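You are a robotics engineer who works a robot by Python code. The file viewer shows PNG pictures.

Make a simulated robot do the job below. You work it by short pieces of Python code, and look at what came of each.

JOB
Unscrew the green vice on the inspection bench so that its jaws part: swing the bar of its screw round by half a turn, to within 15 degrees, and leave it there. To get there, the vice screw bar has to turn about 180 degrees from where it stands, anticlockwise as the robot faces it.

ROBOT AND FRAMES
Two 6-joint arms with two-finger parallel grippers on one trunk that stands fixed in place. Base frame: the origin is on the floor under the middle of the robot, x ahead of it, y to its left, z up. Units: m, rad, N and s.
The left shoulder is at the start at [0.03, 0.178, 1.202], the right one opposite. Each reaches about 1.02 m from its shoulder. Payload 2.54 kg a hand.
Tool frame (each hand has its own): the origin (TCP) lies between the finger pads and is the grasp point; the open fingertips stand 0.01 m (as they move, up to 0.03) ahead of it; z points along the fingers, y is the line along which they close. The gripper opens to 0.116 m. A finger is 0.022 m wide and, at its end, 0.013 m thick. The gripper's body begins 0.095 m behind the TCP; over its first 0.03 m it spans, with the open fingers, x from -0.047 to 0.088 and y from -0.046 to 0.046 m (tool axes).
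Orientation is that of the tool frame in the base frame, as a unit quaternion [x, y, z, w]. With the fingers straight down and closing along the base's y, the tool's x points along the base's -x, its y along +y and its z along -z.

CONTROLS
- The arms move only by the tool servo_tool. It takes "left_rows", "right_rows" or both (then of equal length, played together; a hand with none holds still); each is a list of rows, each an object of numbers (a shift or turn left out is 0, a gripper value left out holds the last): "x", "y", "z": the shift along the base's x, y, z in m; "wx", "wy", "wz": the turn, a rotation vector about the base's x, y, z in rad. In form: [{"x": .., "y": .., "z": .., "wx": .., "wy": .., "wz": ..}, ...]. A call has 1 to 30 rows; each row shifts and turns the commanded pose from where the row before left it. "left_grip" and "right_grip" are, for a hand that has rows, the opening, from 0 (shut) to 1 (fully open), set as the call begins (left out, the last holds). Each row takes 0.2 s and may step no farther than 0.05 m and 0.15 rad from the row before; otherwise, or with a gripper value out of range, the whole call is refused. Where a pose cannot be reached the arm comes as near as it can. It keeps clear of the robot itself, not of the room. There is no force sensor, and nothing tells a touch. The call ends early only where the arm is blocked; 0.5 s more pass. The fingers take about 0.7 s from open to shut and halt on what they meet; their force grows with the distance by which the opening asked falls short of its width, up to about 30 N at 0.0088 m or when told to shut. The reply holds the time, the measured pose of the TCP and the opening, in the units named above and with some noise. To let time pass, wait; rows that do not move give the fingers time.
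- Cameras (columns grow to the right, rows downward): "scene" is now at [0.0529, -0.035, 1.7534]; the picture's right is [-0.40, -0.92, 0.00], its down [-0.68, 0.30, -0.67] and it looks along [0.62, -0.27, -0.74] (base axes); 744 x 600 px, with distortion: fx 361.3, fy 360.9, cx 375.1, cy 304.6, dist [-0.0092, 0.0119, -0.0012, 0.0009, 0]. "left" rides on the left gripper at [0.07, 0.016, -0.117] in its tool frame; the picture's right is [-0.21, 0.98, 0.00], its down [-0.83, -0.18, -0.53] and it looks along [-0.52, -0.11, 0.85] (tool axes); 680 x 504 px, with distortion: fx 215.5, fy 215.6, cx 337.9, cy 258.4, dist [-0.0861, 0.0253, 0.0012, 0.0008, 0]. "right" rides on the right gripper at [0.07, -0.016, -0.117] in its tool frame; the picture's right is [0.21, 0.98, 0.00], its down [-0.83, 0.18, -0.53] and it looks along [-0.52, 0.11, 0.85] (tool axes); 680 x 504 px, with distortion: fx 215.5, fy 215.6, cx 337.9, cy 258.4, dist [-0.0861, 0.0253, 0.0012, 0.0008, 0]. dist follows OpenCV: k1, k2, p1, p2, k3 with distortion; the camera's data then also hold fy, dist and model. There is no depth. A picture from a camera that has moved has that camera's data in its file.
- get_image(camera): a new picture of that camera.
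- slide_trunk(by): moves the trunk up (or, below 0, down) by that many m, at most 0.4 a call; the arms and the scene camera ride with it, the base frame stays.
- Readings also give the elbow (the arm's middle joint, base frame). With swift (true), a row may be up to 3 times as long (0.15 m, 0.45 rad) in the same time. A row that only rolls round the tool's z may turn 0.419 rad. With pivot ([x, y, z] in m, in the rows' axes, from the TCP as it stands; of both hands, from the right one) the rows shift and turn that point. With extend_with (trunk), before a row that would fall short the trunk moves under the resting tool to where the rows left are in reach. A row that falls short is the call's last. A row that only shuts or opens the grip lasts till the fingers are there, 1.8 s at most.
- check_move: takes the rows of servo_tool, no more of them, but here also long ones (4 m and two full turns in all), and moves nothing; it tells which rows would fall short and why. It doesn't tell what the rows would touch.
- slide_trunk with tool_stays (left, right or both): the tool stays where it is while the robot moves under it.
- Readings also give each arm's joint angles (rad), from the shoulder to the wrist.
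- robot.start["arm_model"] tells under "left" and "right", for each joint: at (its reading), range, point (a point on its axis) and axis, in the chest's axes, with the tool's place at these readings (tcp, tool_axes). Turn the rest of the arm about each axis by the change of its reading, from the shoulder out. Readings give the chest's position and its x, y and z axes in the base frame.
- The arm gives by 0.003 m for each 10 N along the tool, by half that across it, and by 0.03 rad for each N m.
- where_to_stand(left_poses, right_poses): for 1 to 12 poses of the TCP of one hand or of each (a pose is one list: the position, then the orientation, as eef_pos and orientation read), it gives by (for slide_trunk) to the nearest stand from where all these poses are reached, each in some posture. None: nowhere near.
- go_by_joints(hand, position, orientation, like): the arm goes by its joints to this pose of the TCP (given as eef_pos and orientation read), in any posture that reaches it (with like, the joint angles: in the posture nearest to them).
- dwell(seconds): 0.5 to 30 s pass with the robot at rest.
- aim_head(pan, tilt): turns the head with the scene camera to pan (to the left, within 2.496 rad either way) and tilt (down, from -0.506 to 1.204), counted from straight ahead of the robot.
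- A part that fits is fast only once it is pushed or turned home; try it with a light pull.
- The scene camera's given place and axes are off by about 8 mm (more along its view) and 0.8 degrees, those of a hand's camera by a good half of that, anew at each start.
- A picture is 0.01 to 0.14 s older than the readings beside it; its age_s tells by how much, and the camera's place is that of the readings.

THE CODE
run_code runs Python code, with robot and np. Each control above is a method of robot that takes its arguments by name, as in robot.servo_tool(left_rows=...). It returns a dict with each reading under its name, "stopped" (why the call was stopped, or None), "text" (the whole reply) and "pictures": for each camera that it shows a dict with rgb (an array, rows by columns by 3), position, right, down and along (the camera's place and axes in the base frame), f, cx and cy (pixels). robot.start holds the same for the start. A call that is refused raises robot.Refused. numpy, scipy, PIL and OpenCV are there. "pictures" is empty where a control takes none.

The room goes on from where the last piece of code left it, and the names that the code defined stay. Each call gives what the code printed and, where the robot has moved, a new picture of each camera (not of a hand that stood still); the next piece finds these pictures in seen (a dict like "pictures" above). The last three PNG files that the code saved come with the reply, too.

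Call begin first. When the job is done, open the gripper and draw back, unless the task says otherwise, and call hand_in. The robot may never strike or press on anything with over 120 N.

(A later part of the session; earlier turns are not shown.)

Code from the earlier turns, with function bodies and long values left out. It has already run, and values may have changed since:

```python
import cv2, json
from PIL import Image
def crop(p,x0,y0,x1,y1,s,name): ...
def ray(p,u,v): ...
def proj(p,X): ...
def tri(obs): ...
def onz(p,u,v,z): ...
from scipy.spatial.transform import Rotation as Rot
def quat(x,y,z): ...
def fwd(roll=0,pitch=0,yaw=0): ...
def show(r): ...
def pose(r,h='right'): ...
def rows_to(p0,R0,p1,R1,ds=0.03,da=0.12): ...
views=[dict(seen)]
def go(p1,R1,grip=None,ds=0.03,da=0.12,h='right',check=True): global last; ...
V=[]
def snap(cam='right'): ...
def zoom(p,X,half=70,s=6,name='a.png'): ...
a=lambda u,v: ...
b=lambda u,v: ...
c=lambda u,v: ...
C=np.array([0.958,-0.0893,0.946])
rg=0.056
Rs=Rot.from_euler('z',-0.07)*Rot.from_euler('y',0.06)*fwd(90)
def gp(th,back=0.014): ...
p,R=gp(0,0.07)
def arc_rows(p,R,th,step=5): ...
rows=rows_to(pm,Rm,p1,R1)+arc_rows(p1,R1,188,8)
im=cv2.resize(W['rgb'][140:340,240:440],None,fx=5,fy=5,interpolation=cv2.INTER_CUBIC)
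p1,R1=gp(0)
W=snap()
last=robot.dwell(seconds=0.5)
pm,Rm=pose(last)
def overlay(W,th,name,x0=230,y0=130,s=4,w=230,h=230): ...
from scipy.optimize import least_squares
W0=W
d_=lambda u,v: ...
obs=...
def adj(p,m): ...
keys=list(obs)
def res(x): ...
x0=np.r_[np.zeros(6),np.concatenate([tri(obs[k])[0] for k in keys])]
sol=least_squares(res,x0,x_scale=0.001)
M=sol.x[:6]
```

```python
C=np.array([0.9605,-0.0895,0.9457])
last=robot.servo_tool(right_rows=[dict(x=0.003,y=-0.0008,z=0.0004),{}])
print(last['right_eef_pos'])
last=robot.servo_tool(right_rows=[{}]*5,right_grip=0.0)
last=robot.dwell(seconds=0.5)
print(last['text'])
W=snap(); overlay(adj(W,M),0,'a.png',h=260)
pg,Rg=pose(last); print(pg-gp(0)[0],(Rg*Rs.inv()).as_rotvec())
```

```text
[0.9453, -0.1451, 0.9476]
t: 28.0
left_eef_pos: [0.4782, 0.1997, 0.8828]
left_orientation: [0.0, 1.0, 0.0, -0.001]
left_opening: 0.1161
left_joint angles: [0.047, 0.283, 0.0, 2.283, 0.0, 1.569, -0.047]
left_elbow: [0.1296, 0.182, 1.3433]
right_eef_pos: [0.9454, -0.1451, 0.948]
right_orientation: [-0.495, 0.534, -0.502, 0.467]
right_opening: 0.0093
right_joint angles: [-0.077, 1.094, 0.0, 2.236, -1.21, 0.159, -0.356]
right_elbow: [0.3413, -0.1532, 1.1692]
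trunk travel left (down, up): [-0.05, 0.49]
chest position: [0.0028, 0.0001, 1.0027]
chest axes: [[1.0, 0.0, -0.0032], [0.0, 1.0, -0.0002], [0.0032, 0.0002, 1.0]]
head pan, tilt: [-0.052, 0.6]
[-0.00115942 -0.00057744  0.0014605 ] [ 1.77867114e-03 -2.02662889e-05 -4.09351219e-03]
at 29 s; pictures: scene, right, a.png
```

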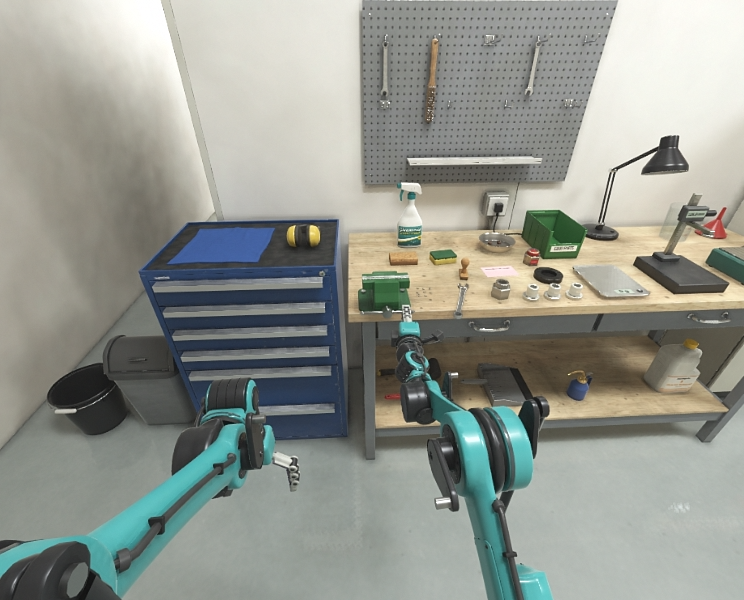

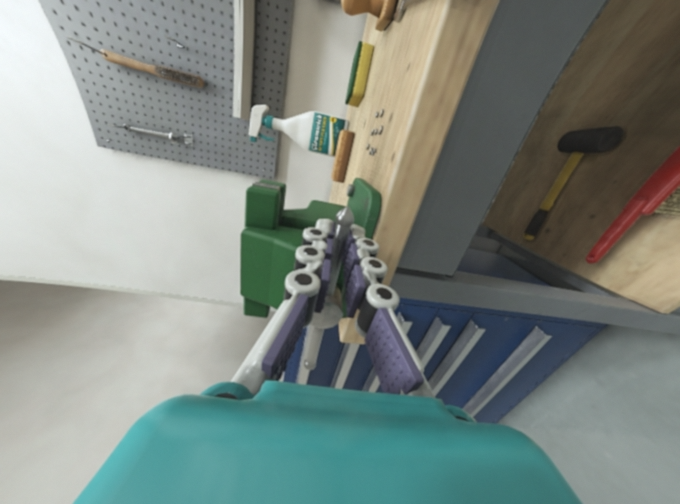

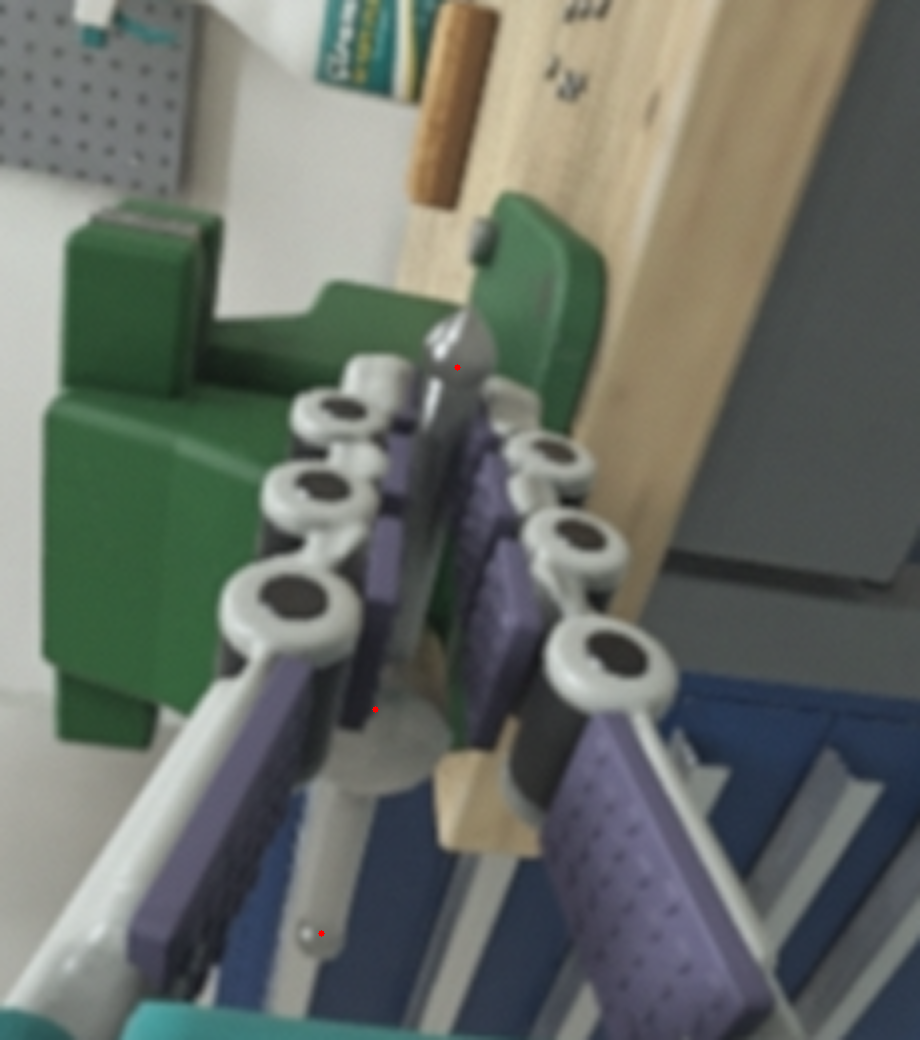

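```python
th=0.0
pg=np.array([0.9454,-0.1451,0.9473])
def turn(d,step=4,dx=0.0):
    global th,last
    Q=Rot.from_euler('x',-th,degrees=True)
    rows=arc_rows(C+Q.apply(pg-C),None,d,step)
    for r_ in rows: r_['x']+=dx/len(rows)
    last=robot.servo_tool(right_rows=rows)
    th+=d
    print('stopped',last['stopped'])
    last=robot.dwell(seconds=0.5)
    pm,Rm=pose(last); Q=Rot.from_euler('x',-th,degrees=True)
    e=pm-(C+Q.apply(pg-C))
    print('th',th,'pos',pm,'err (x, inward, tangential)',Q.inv().apply(e).round(4),'rot err deg',np.degrees((Rm*(Q*Rg).inv()).as_rotvec()).round(2),'open',last['right_opening'],last['right_joint angles'])
turn(20,2.5)
W=snap(); overlay(adj(W,M),th,'a.png',h=260)
```

```text
stopped None
th 20.0 pos [ 0.9462 -0.1411  0.9647] err (x, inward, tangential) [ 0.0008  0.0006 -0.0014] rot err deg [ 0.07  0.43 -0.12] open 0.0093 [-0.087, 1.072, 0.0, 2.213, -1.375, 0.182, -0.541]
at 32 s; pictures: scene, right, a.png
```

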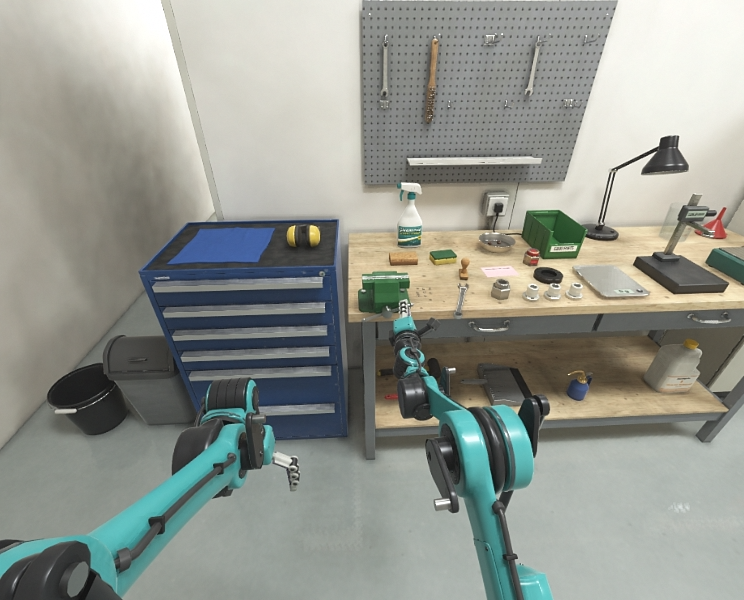

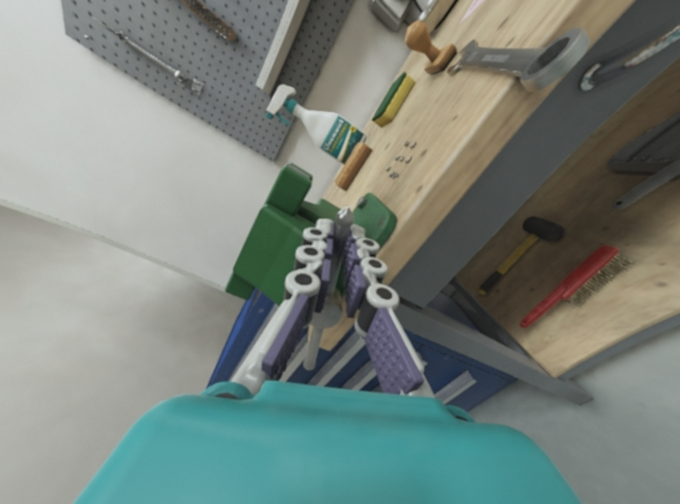

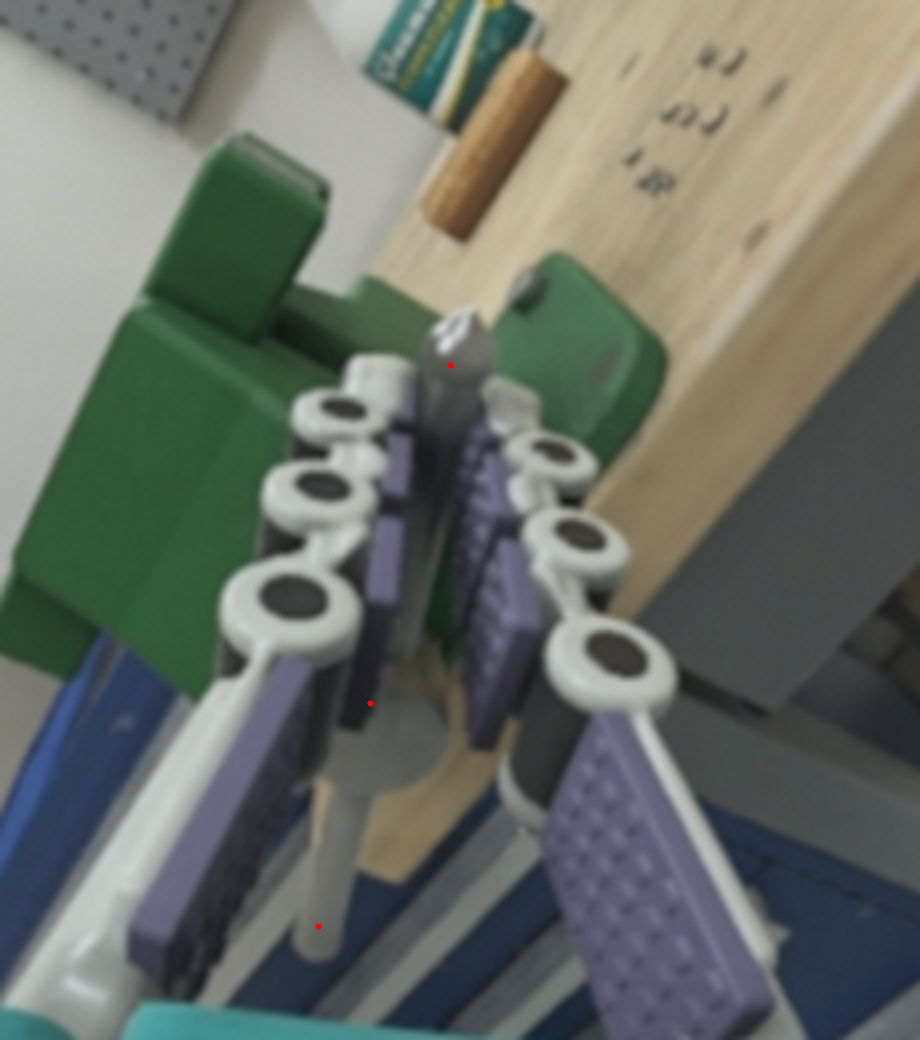

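```python
turn(35,3.5,-0.0005)
turn(35,3.5,-0.0005)
W=snap(); overlay(adj(W,M),th,'a.png',h=260)
```

```text
stopped None
th 55.0 pos [ 0.9456 -0.1212  0.9905] err (x, inward, tangential) [ 0.0002  0.0007 -0.0019] rot err deg [-0.26  0.47 -0.35] open 0.0093 [-0.12, 1.051, 0.0, 2.189, -1.67, 0.22, -0.862]
stopped None
th 90.0 pos [ 0.9447 -0.0897  1.0008] err (x, inward, tangential) [-0.0007  0.0005 -0.0018] rot err deg [-0.05  0.35 -0.13] open 0.0093 [-0.155, 1.063, 0.0, 2.185, -1.892, 0.229, -1.253]
at 38 s; pictures: scene, right, a.png
```

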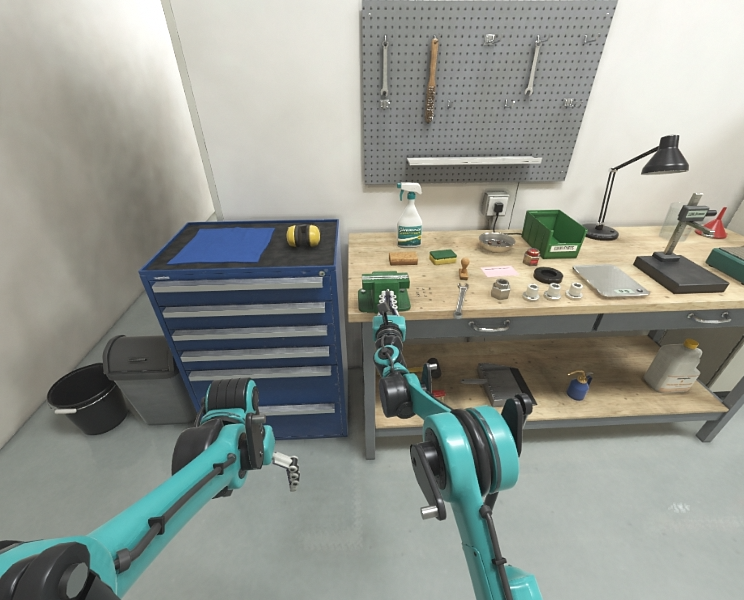

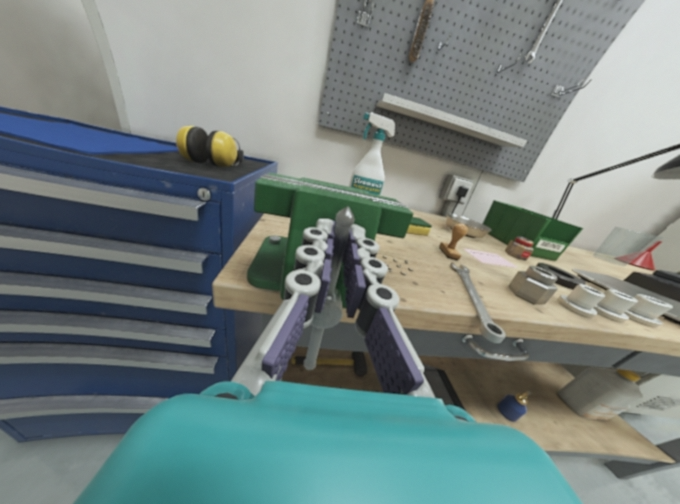

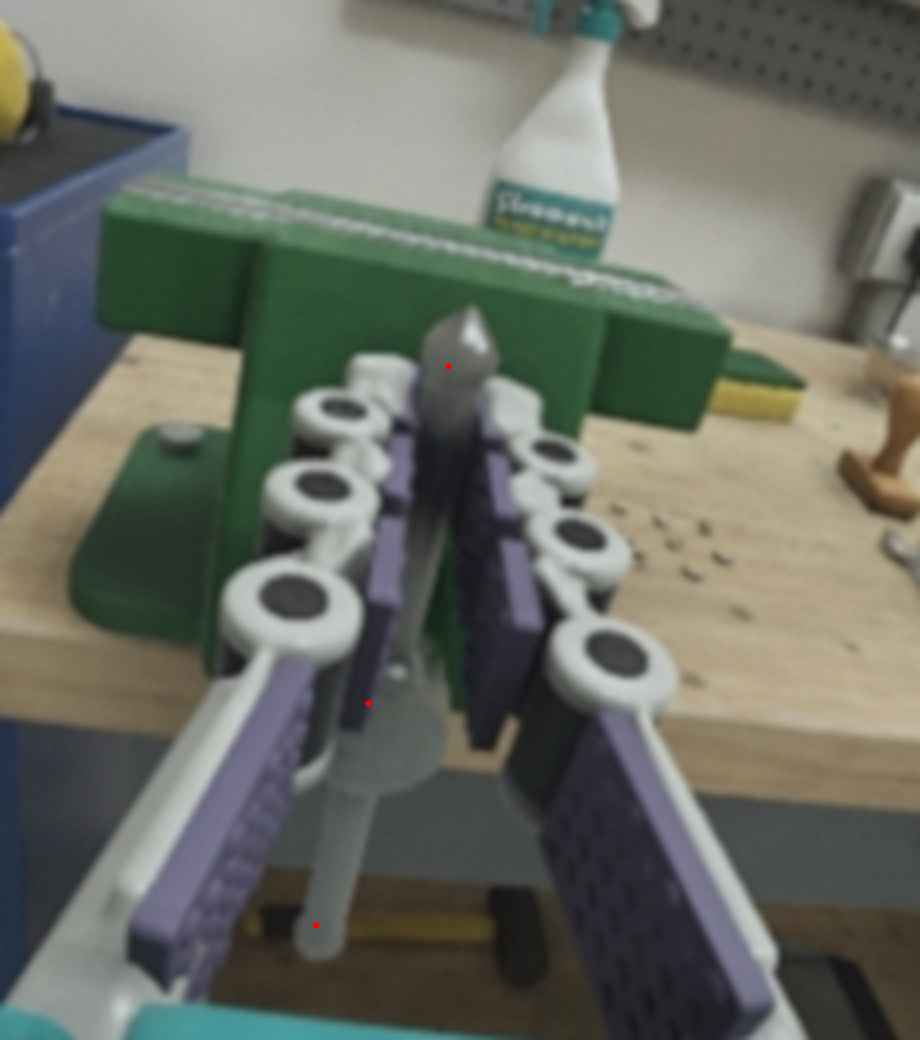

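```python
turn(45,3.5,-0.0005)
turn(46,3.5,-0.0005)
W=snap(); overlay(adj(W,M),180,'a.png',h=260)
```

```text
stopped None
th 135.0 pos [ 0.943  -0.0514  0.9832] err (x, inward, tangential) [-0.0024  0.0021 -0.0012] rot err deg [-0.31  0.06 -0.64] open 0.0093 [-0.188, 1.115, 0.0, 2.211, -2.046, 0.209, -1.892]
stopped None
th 181.0 pos [ 0.9443 -0.0349  0.9448] err (x, inward, tangential) [-0.0011  0.001  -0.0017] rot err deg [-0.23 -0.39 -0.49] open 0.0093 [-0.188, 1.18, 0.0, 2.258, -2.063, 0.14, -2.672]
at 46 s; pictures: scene, right, a.png
```

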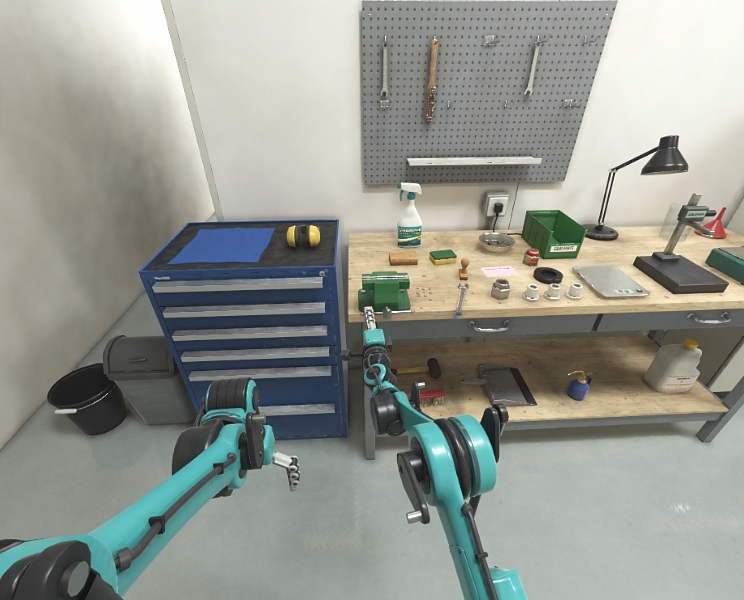

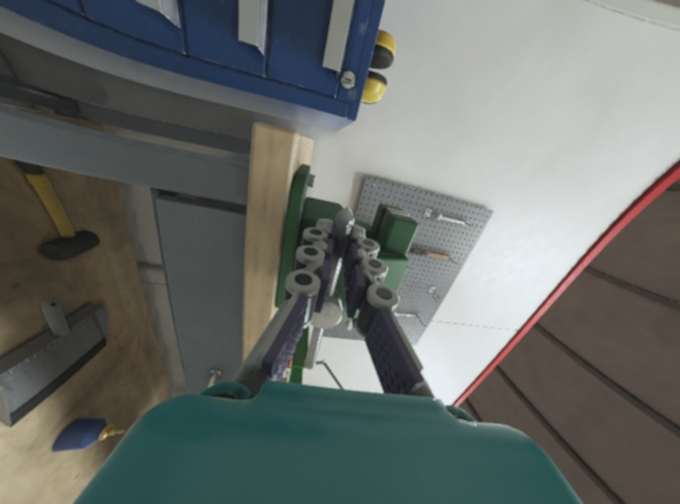

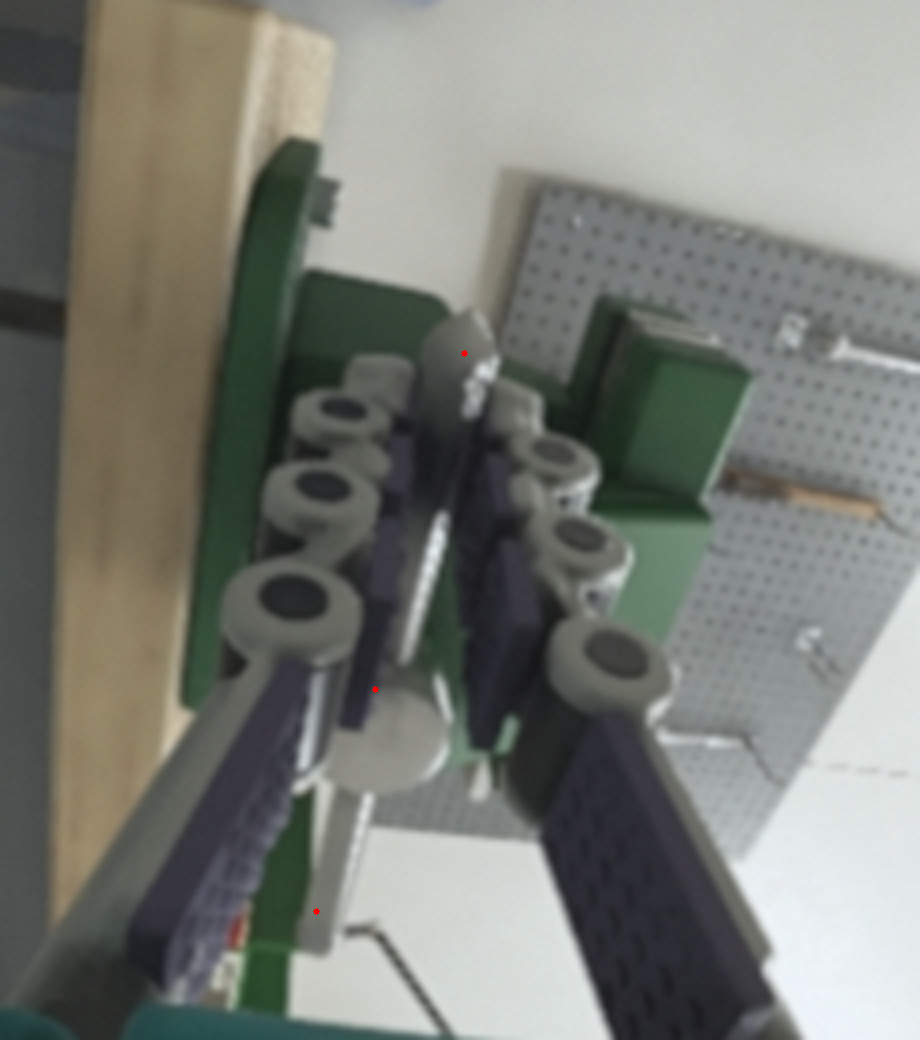

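```python
last=robot.servo_tool(right_rows=[{}]*5,right_grip=0.35)
print(last['right_opening'],last['right_eef_pos'])
pm,Rm=pose(last)
go(pm-0.075*Rm.as_matrix()[:,2],Rm,ds=0.012)
go([0.87,-0.085,0.97],fwd(0),grip=1.0)
E=snap(); crop(E,233,159,433,309,5,'a.png')
go([0.86,-0.085,1.06],fwd(0))
E2=snap(); crop(E2,240,190,440,360,5,'b.png')
```

```text
0.0408 [0.9454, -0.0334, 0.9416]
stopped None [0.8691, -0.0384, 0.9384] [0.461, 0.507, 0.528, 0.501] 0.0408 [-0.202, 1.037, 0.0, 2.48, -2.039, 0.145, -2.697]
stopped None [0.872, -0.0852, 0.9698] [0.71, 0.0, 0.704, -0.002] 0.1159 [-0.152, 0.922, 0.0, 2.409, -1.541, 0.148, -1.597]
stopped None [0.8591, -0.0857, 1.0603] [0.707, -0.003, 0.707, 0.002] 0.1159 [-0.159, 0.724, 0.0, 2.251, -1.578, 0.164, -1.564]
at 55 s; pictures: scene, right, a.png, b.png
```

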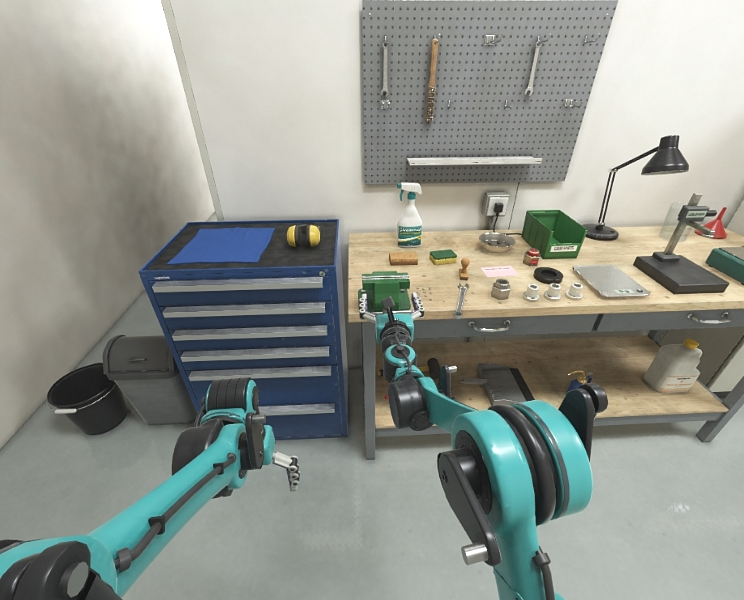

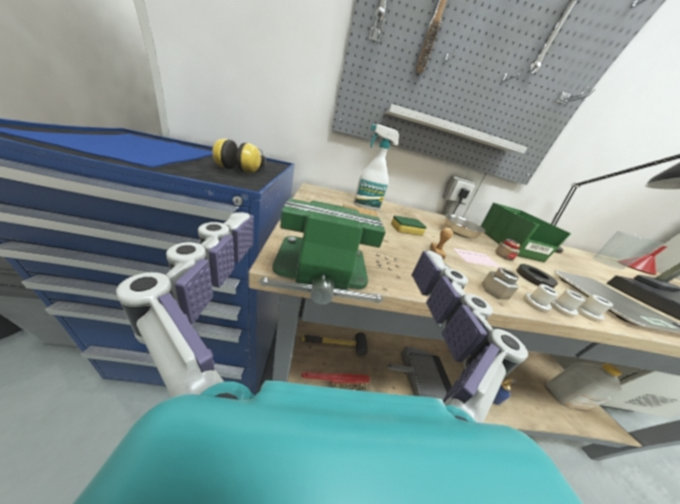

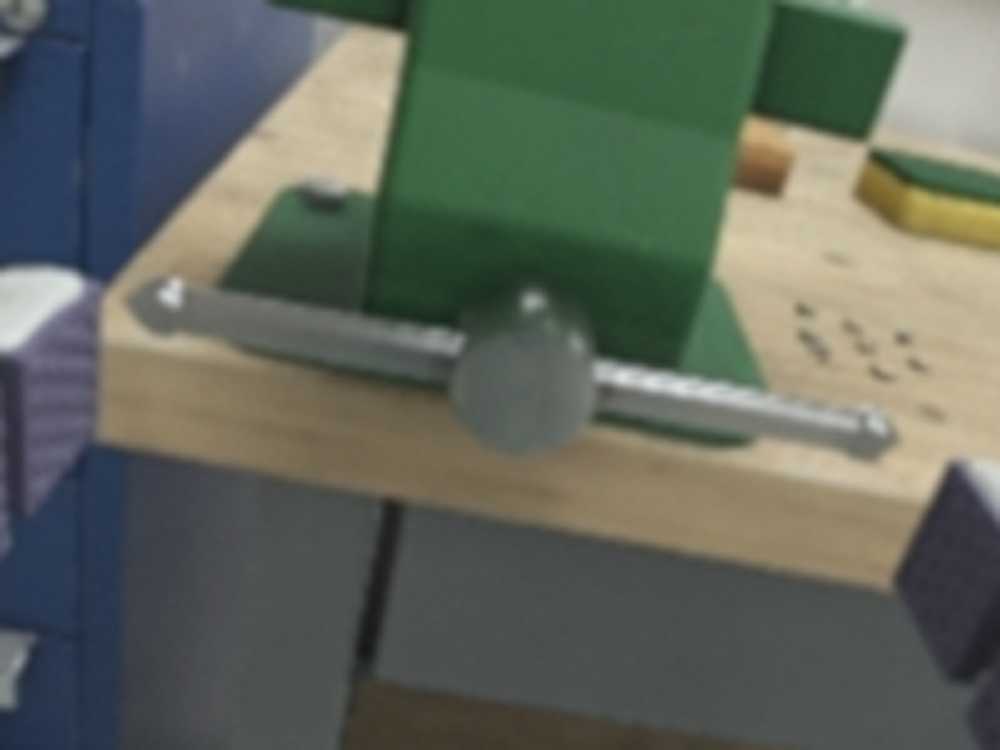

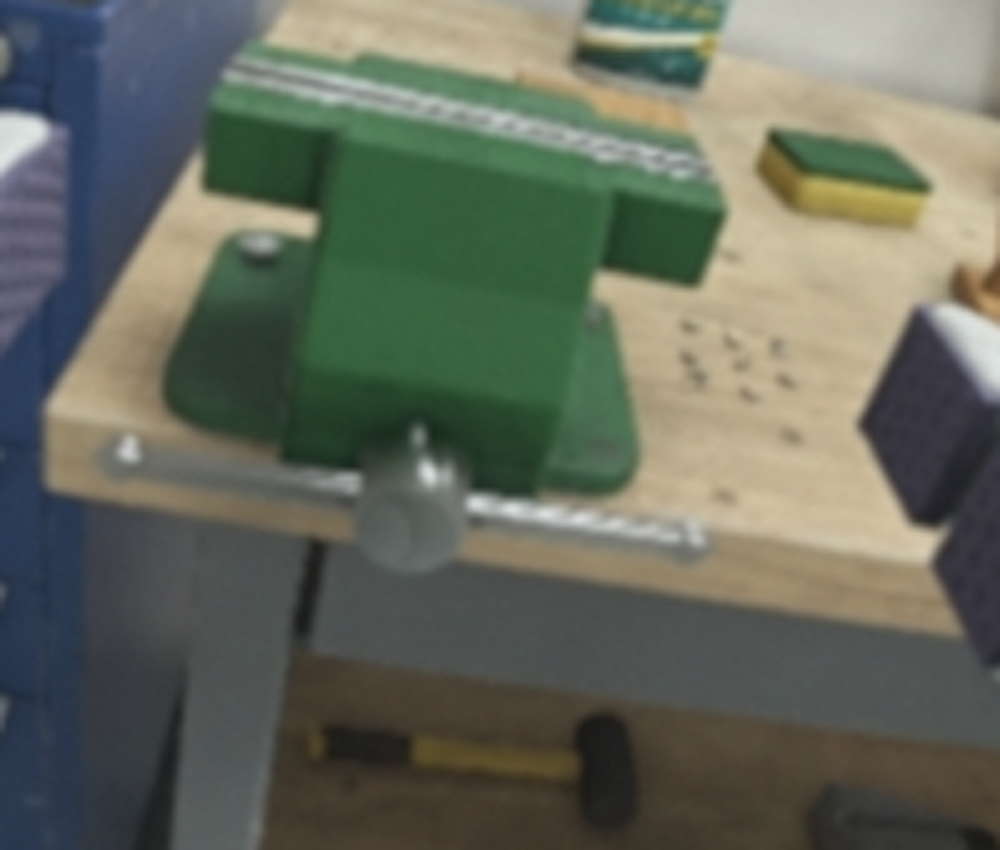

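```python
def onx(p,u,v,x):
    o,d=ray(adj(p,M),u,v);return o+d*(x-o[0])/d[0]
def ang(p,l,r,x):
    L=onx(p,233+(l[0]+.5)/5-.5,159+(l[1]+.5)/5-.5,x);R=onx(p,233+(r[0]+.5)/5-.5,159+(r[1]+.5)/5-.5,x)
    return np.degrees(np.arctan2(R[2]-L[2],L[1]-R[1]))
a0=ang(V[2],(171,294),(859,433),0.9605);a1=ang(E,(162,305),(866,434),0.9585)
print('start',a0,'end',a1,'turn',180+a1-a0)
go([0.72,-0.12,1.0],fwd(0))
last=robot.dwell(seconds=3)
F=robot.get_image(camera='scene')['pictures']['scene']
A=views[0]['scene']['rgb'][240:335,340:480];B=F['rgb'][240:335,340:480]
Image.fromarray(cv2.resize(np.vstack([A,B]),None,fx=6,fy=6,interpolation=cv2.INTER_CUBIC)).save('a.png')
```

```text
start 0.16278909147502502 end 1.3353976043253784 turn 181.17260851285036
stopped None [0.7201, -0.1203, 1.002] [0.706, 0.001, 0.708, -0.001] 0.1159 [-0.127, 0.604, 0.0, 2.679, -1.607, 0.124, -1.534]
at 60 s; pictures: scene, right, a.png
```

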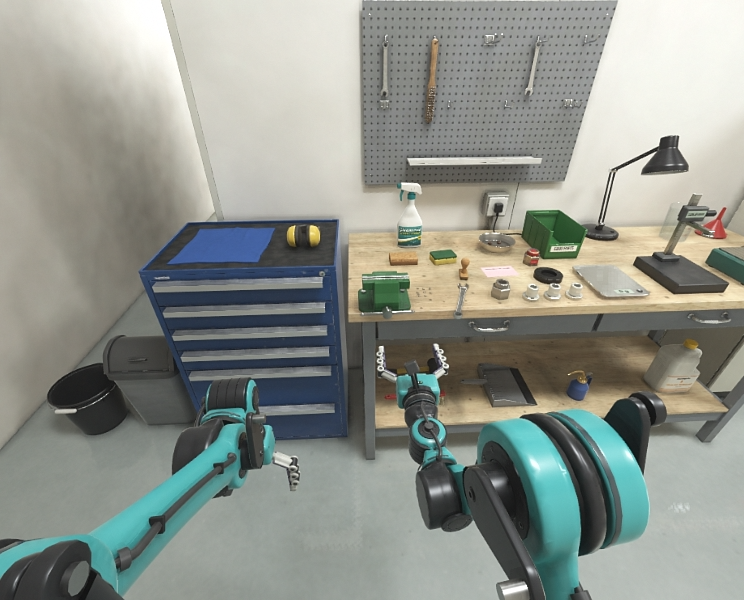

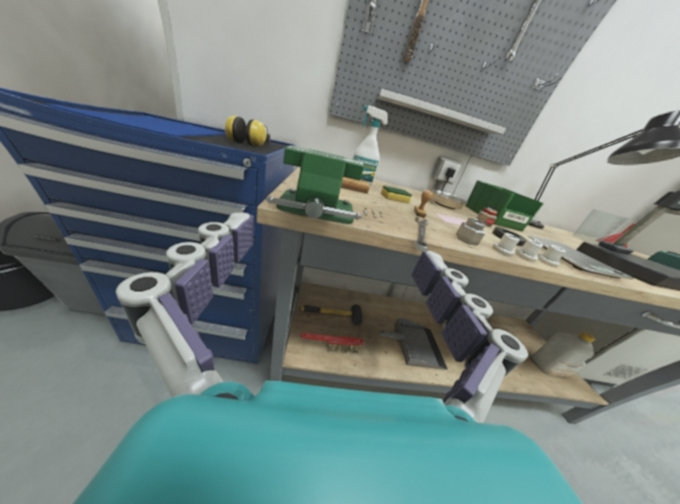

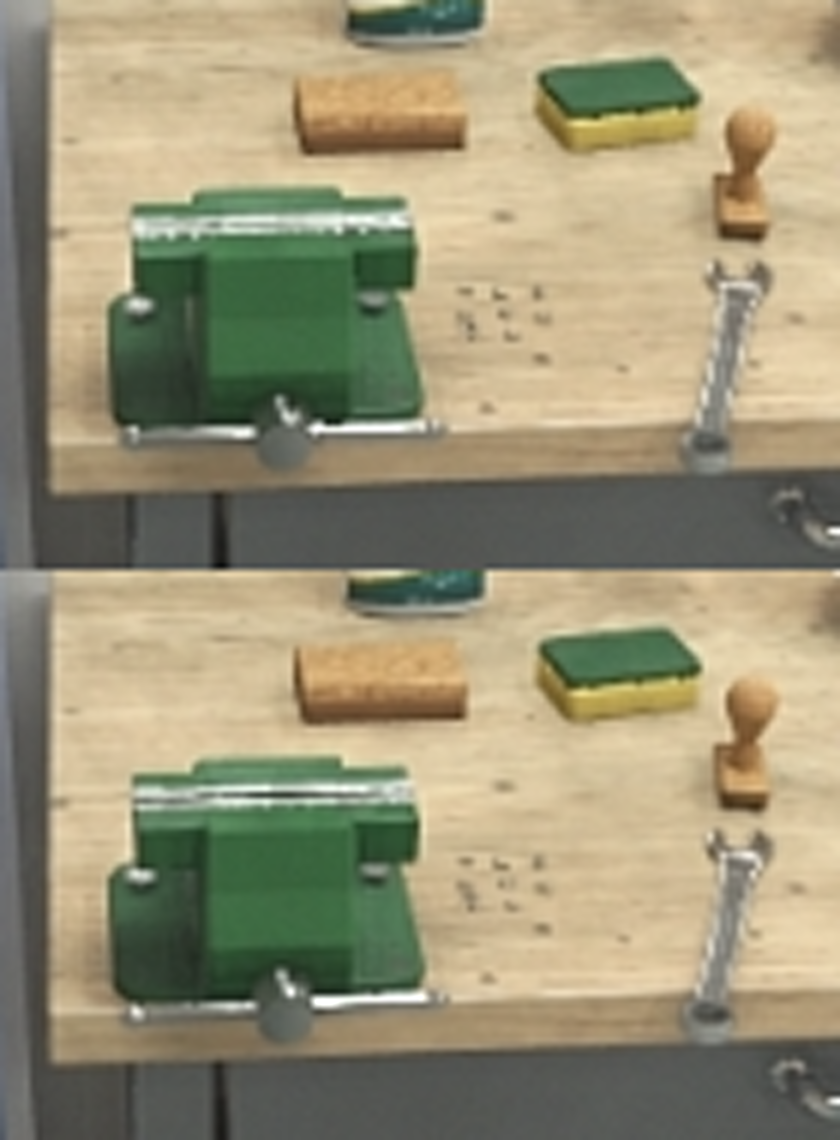

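Request:
hand_in()

```text
Handed in.
```

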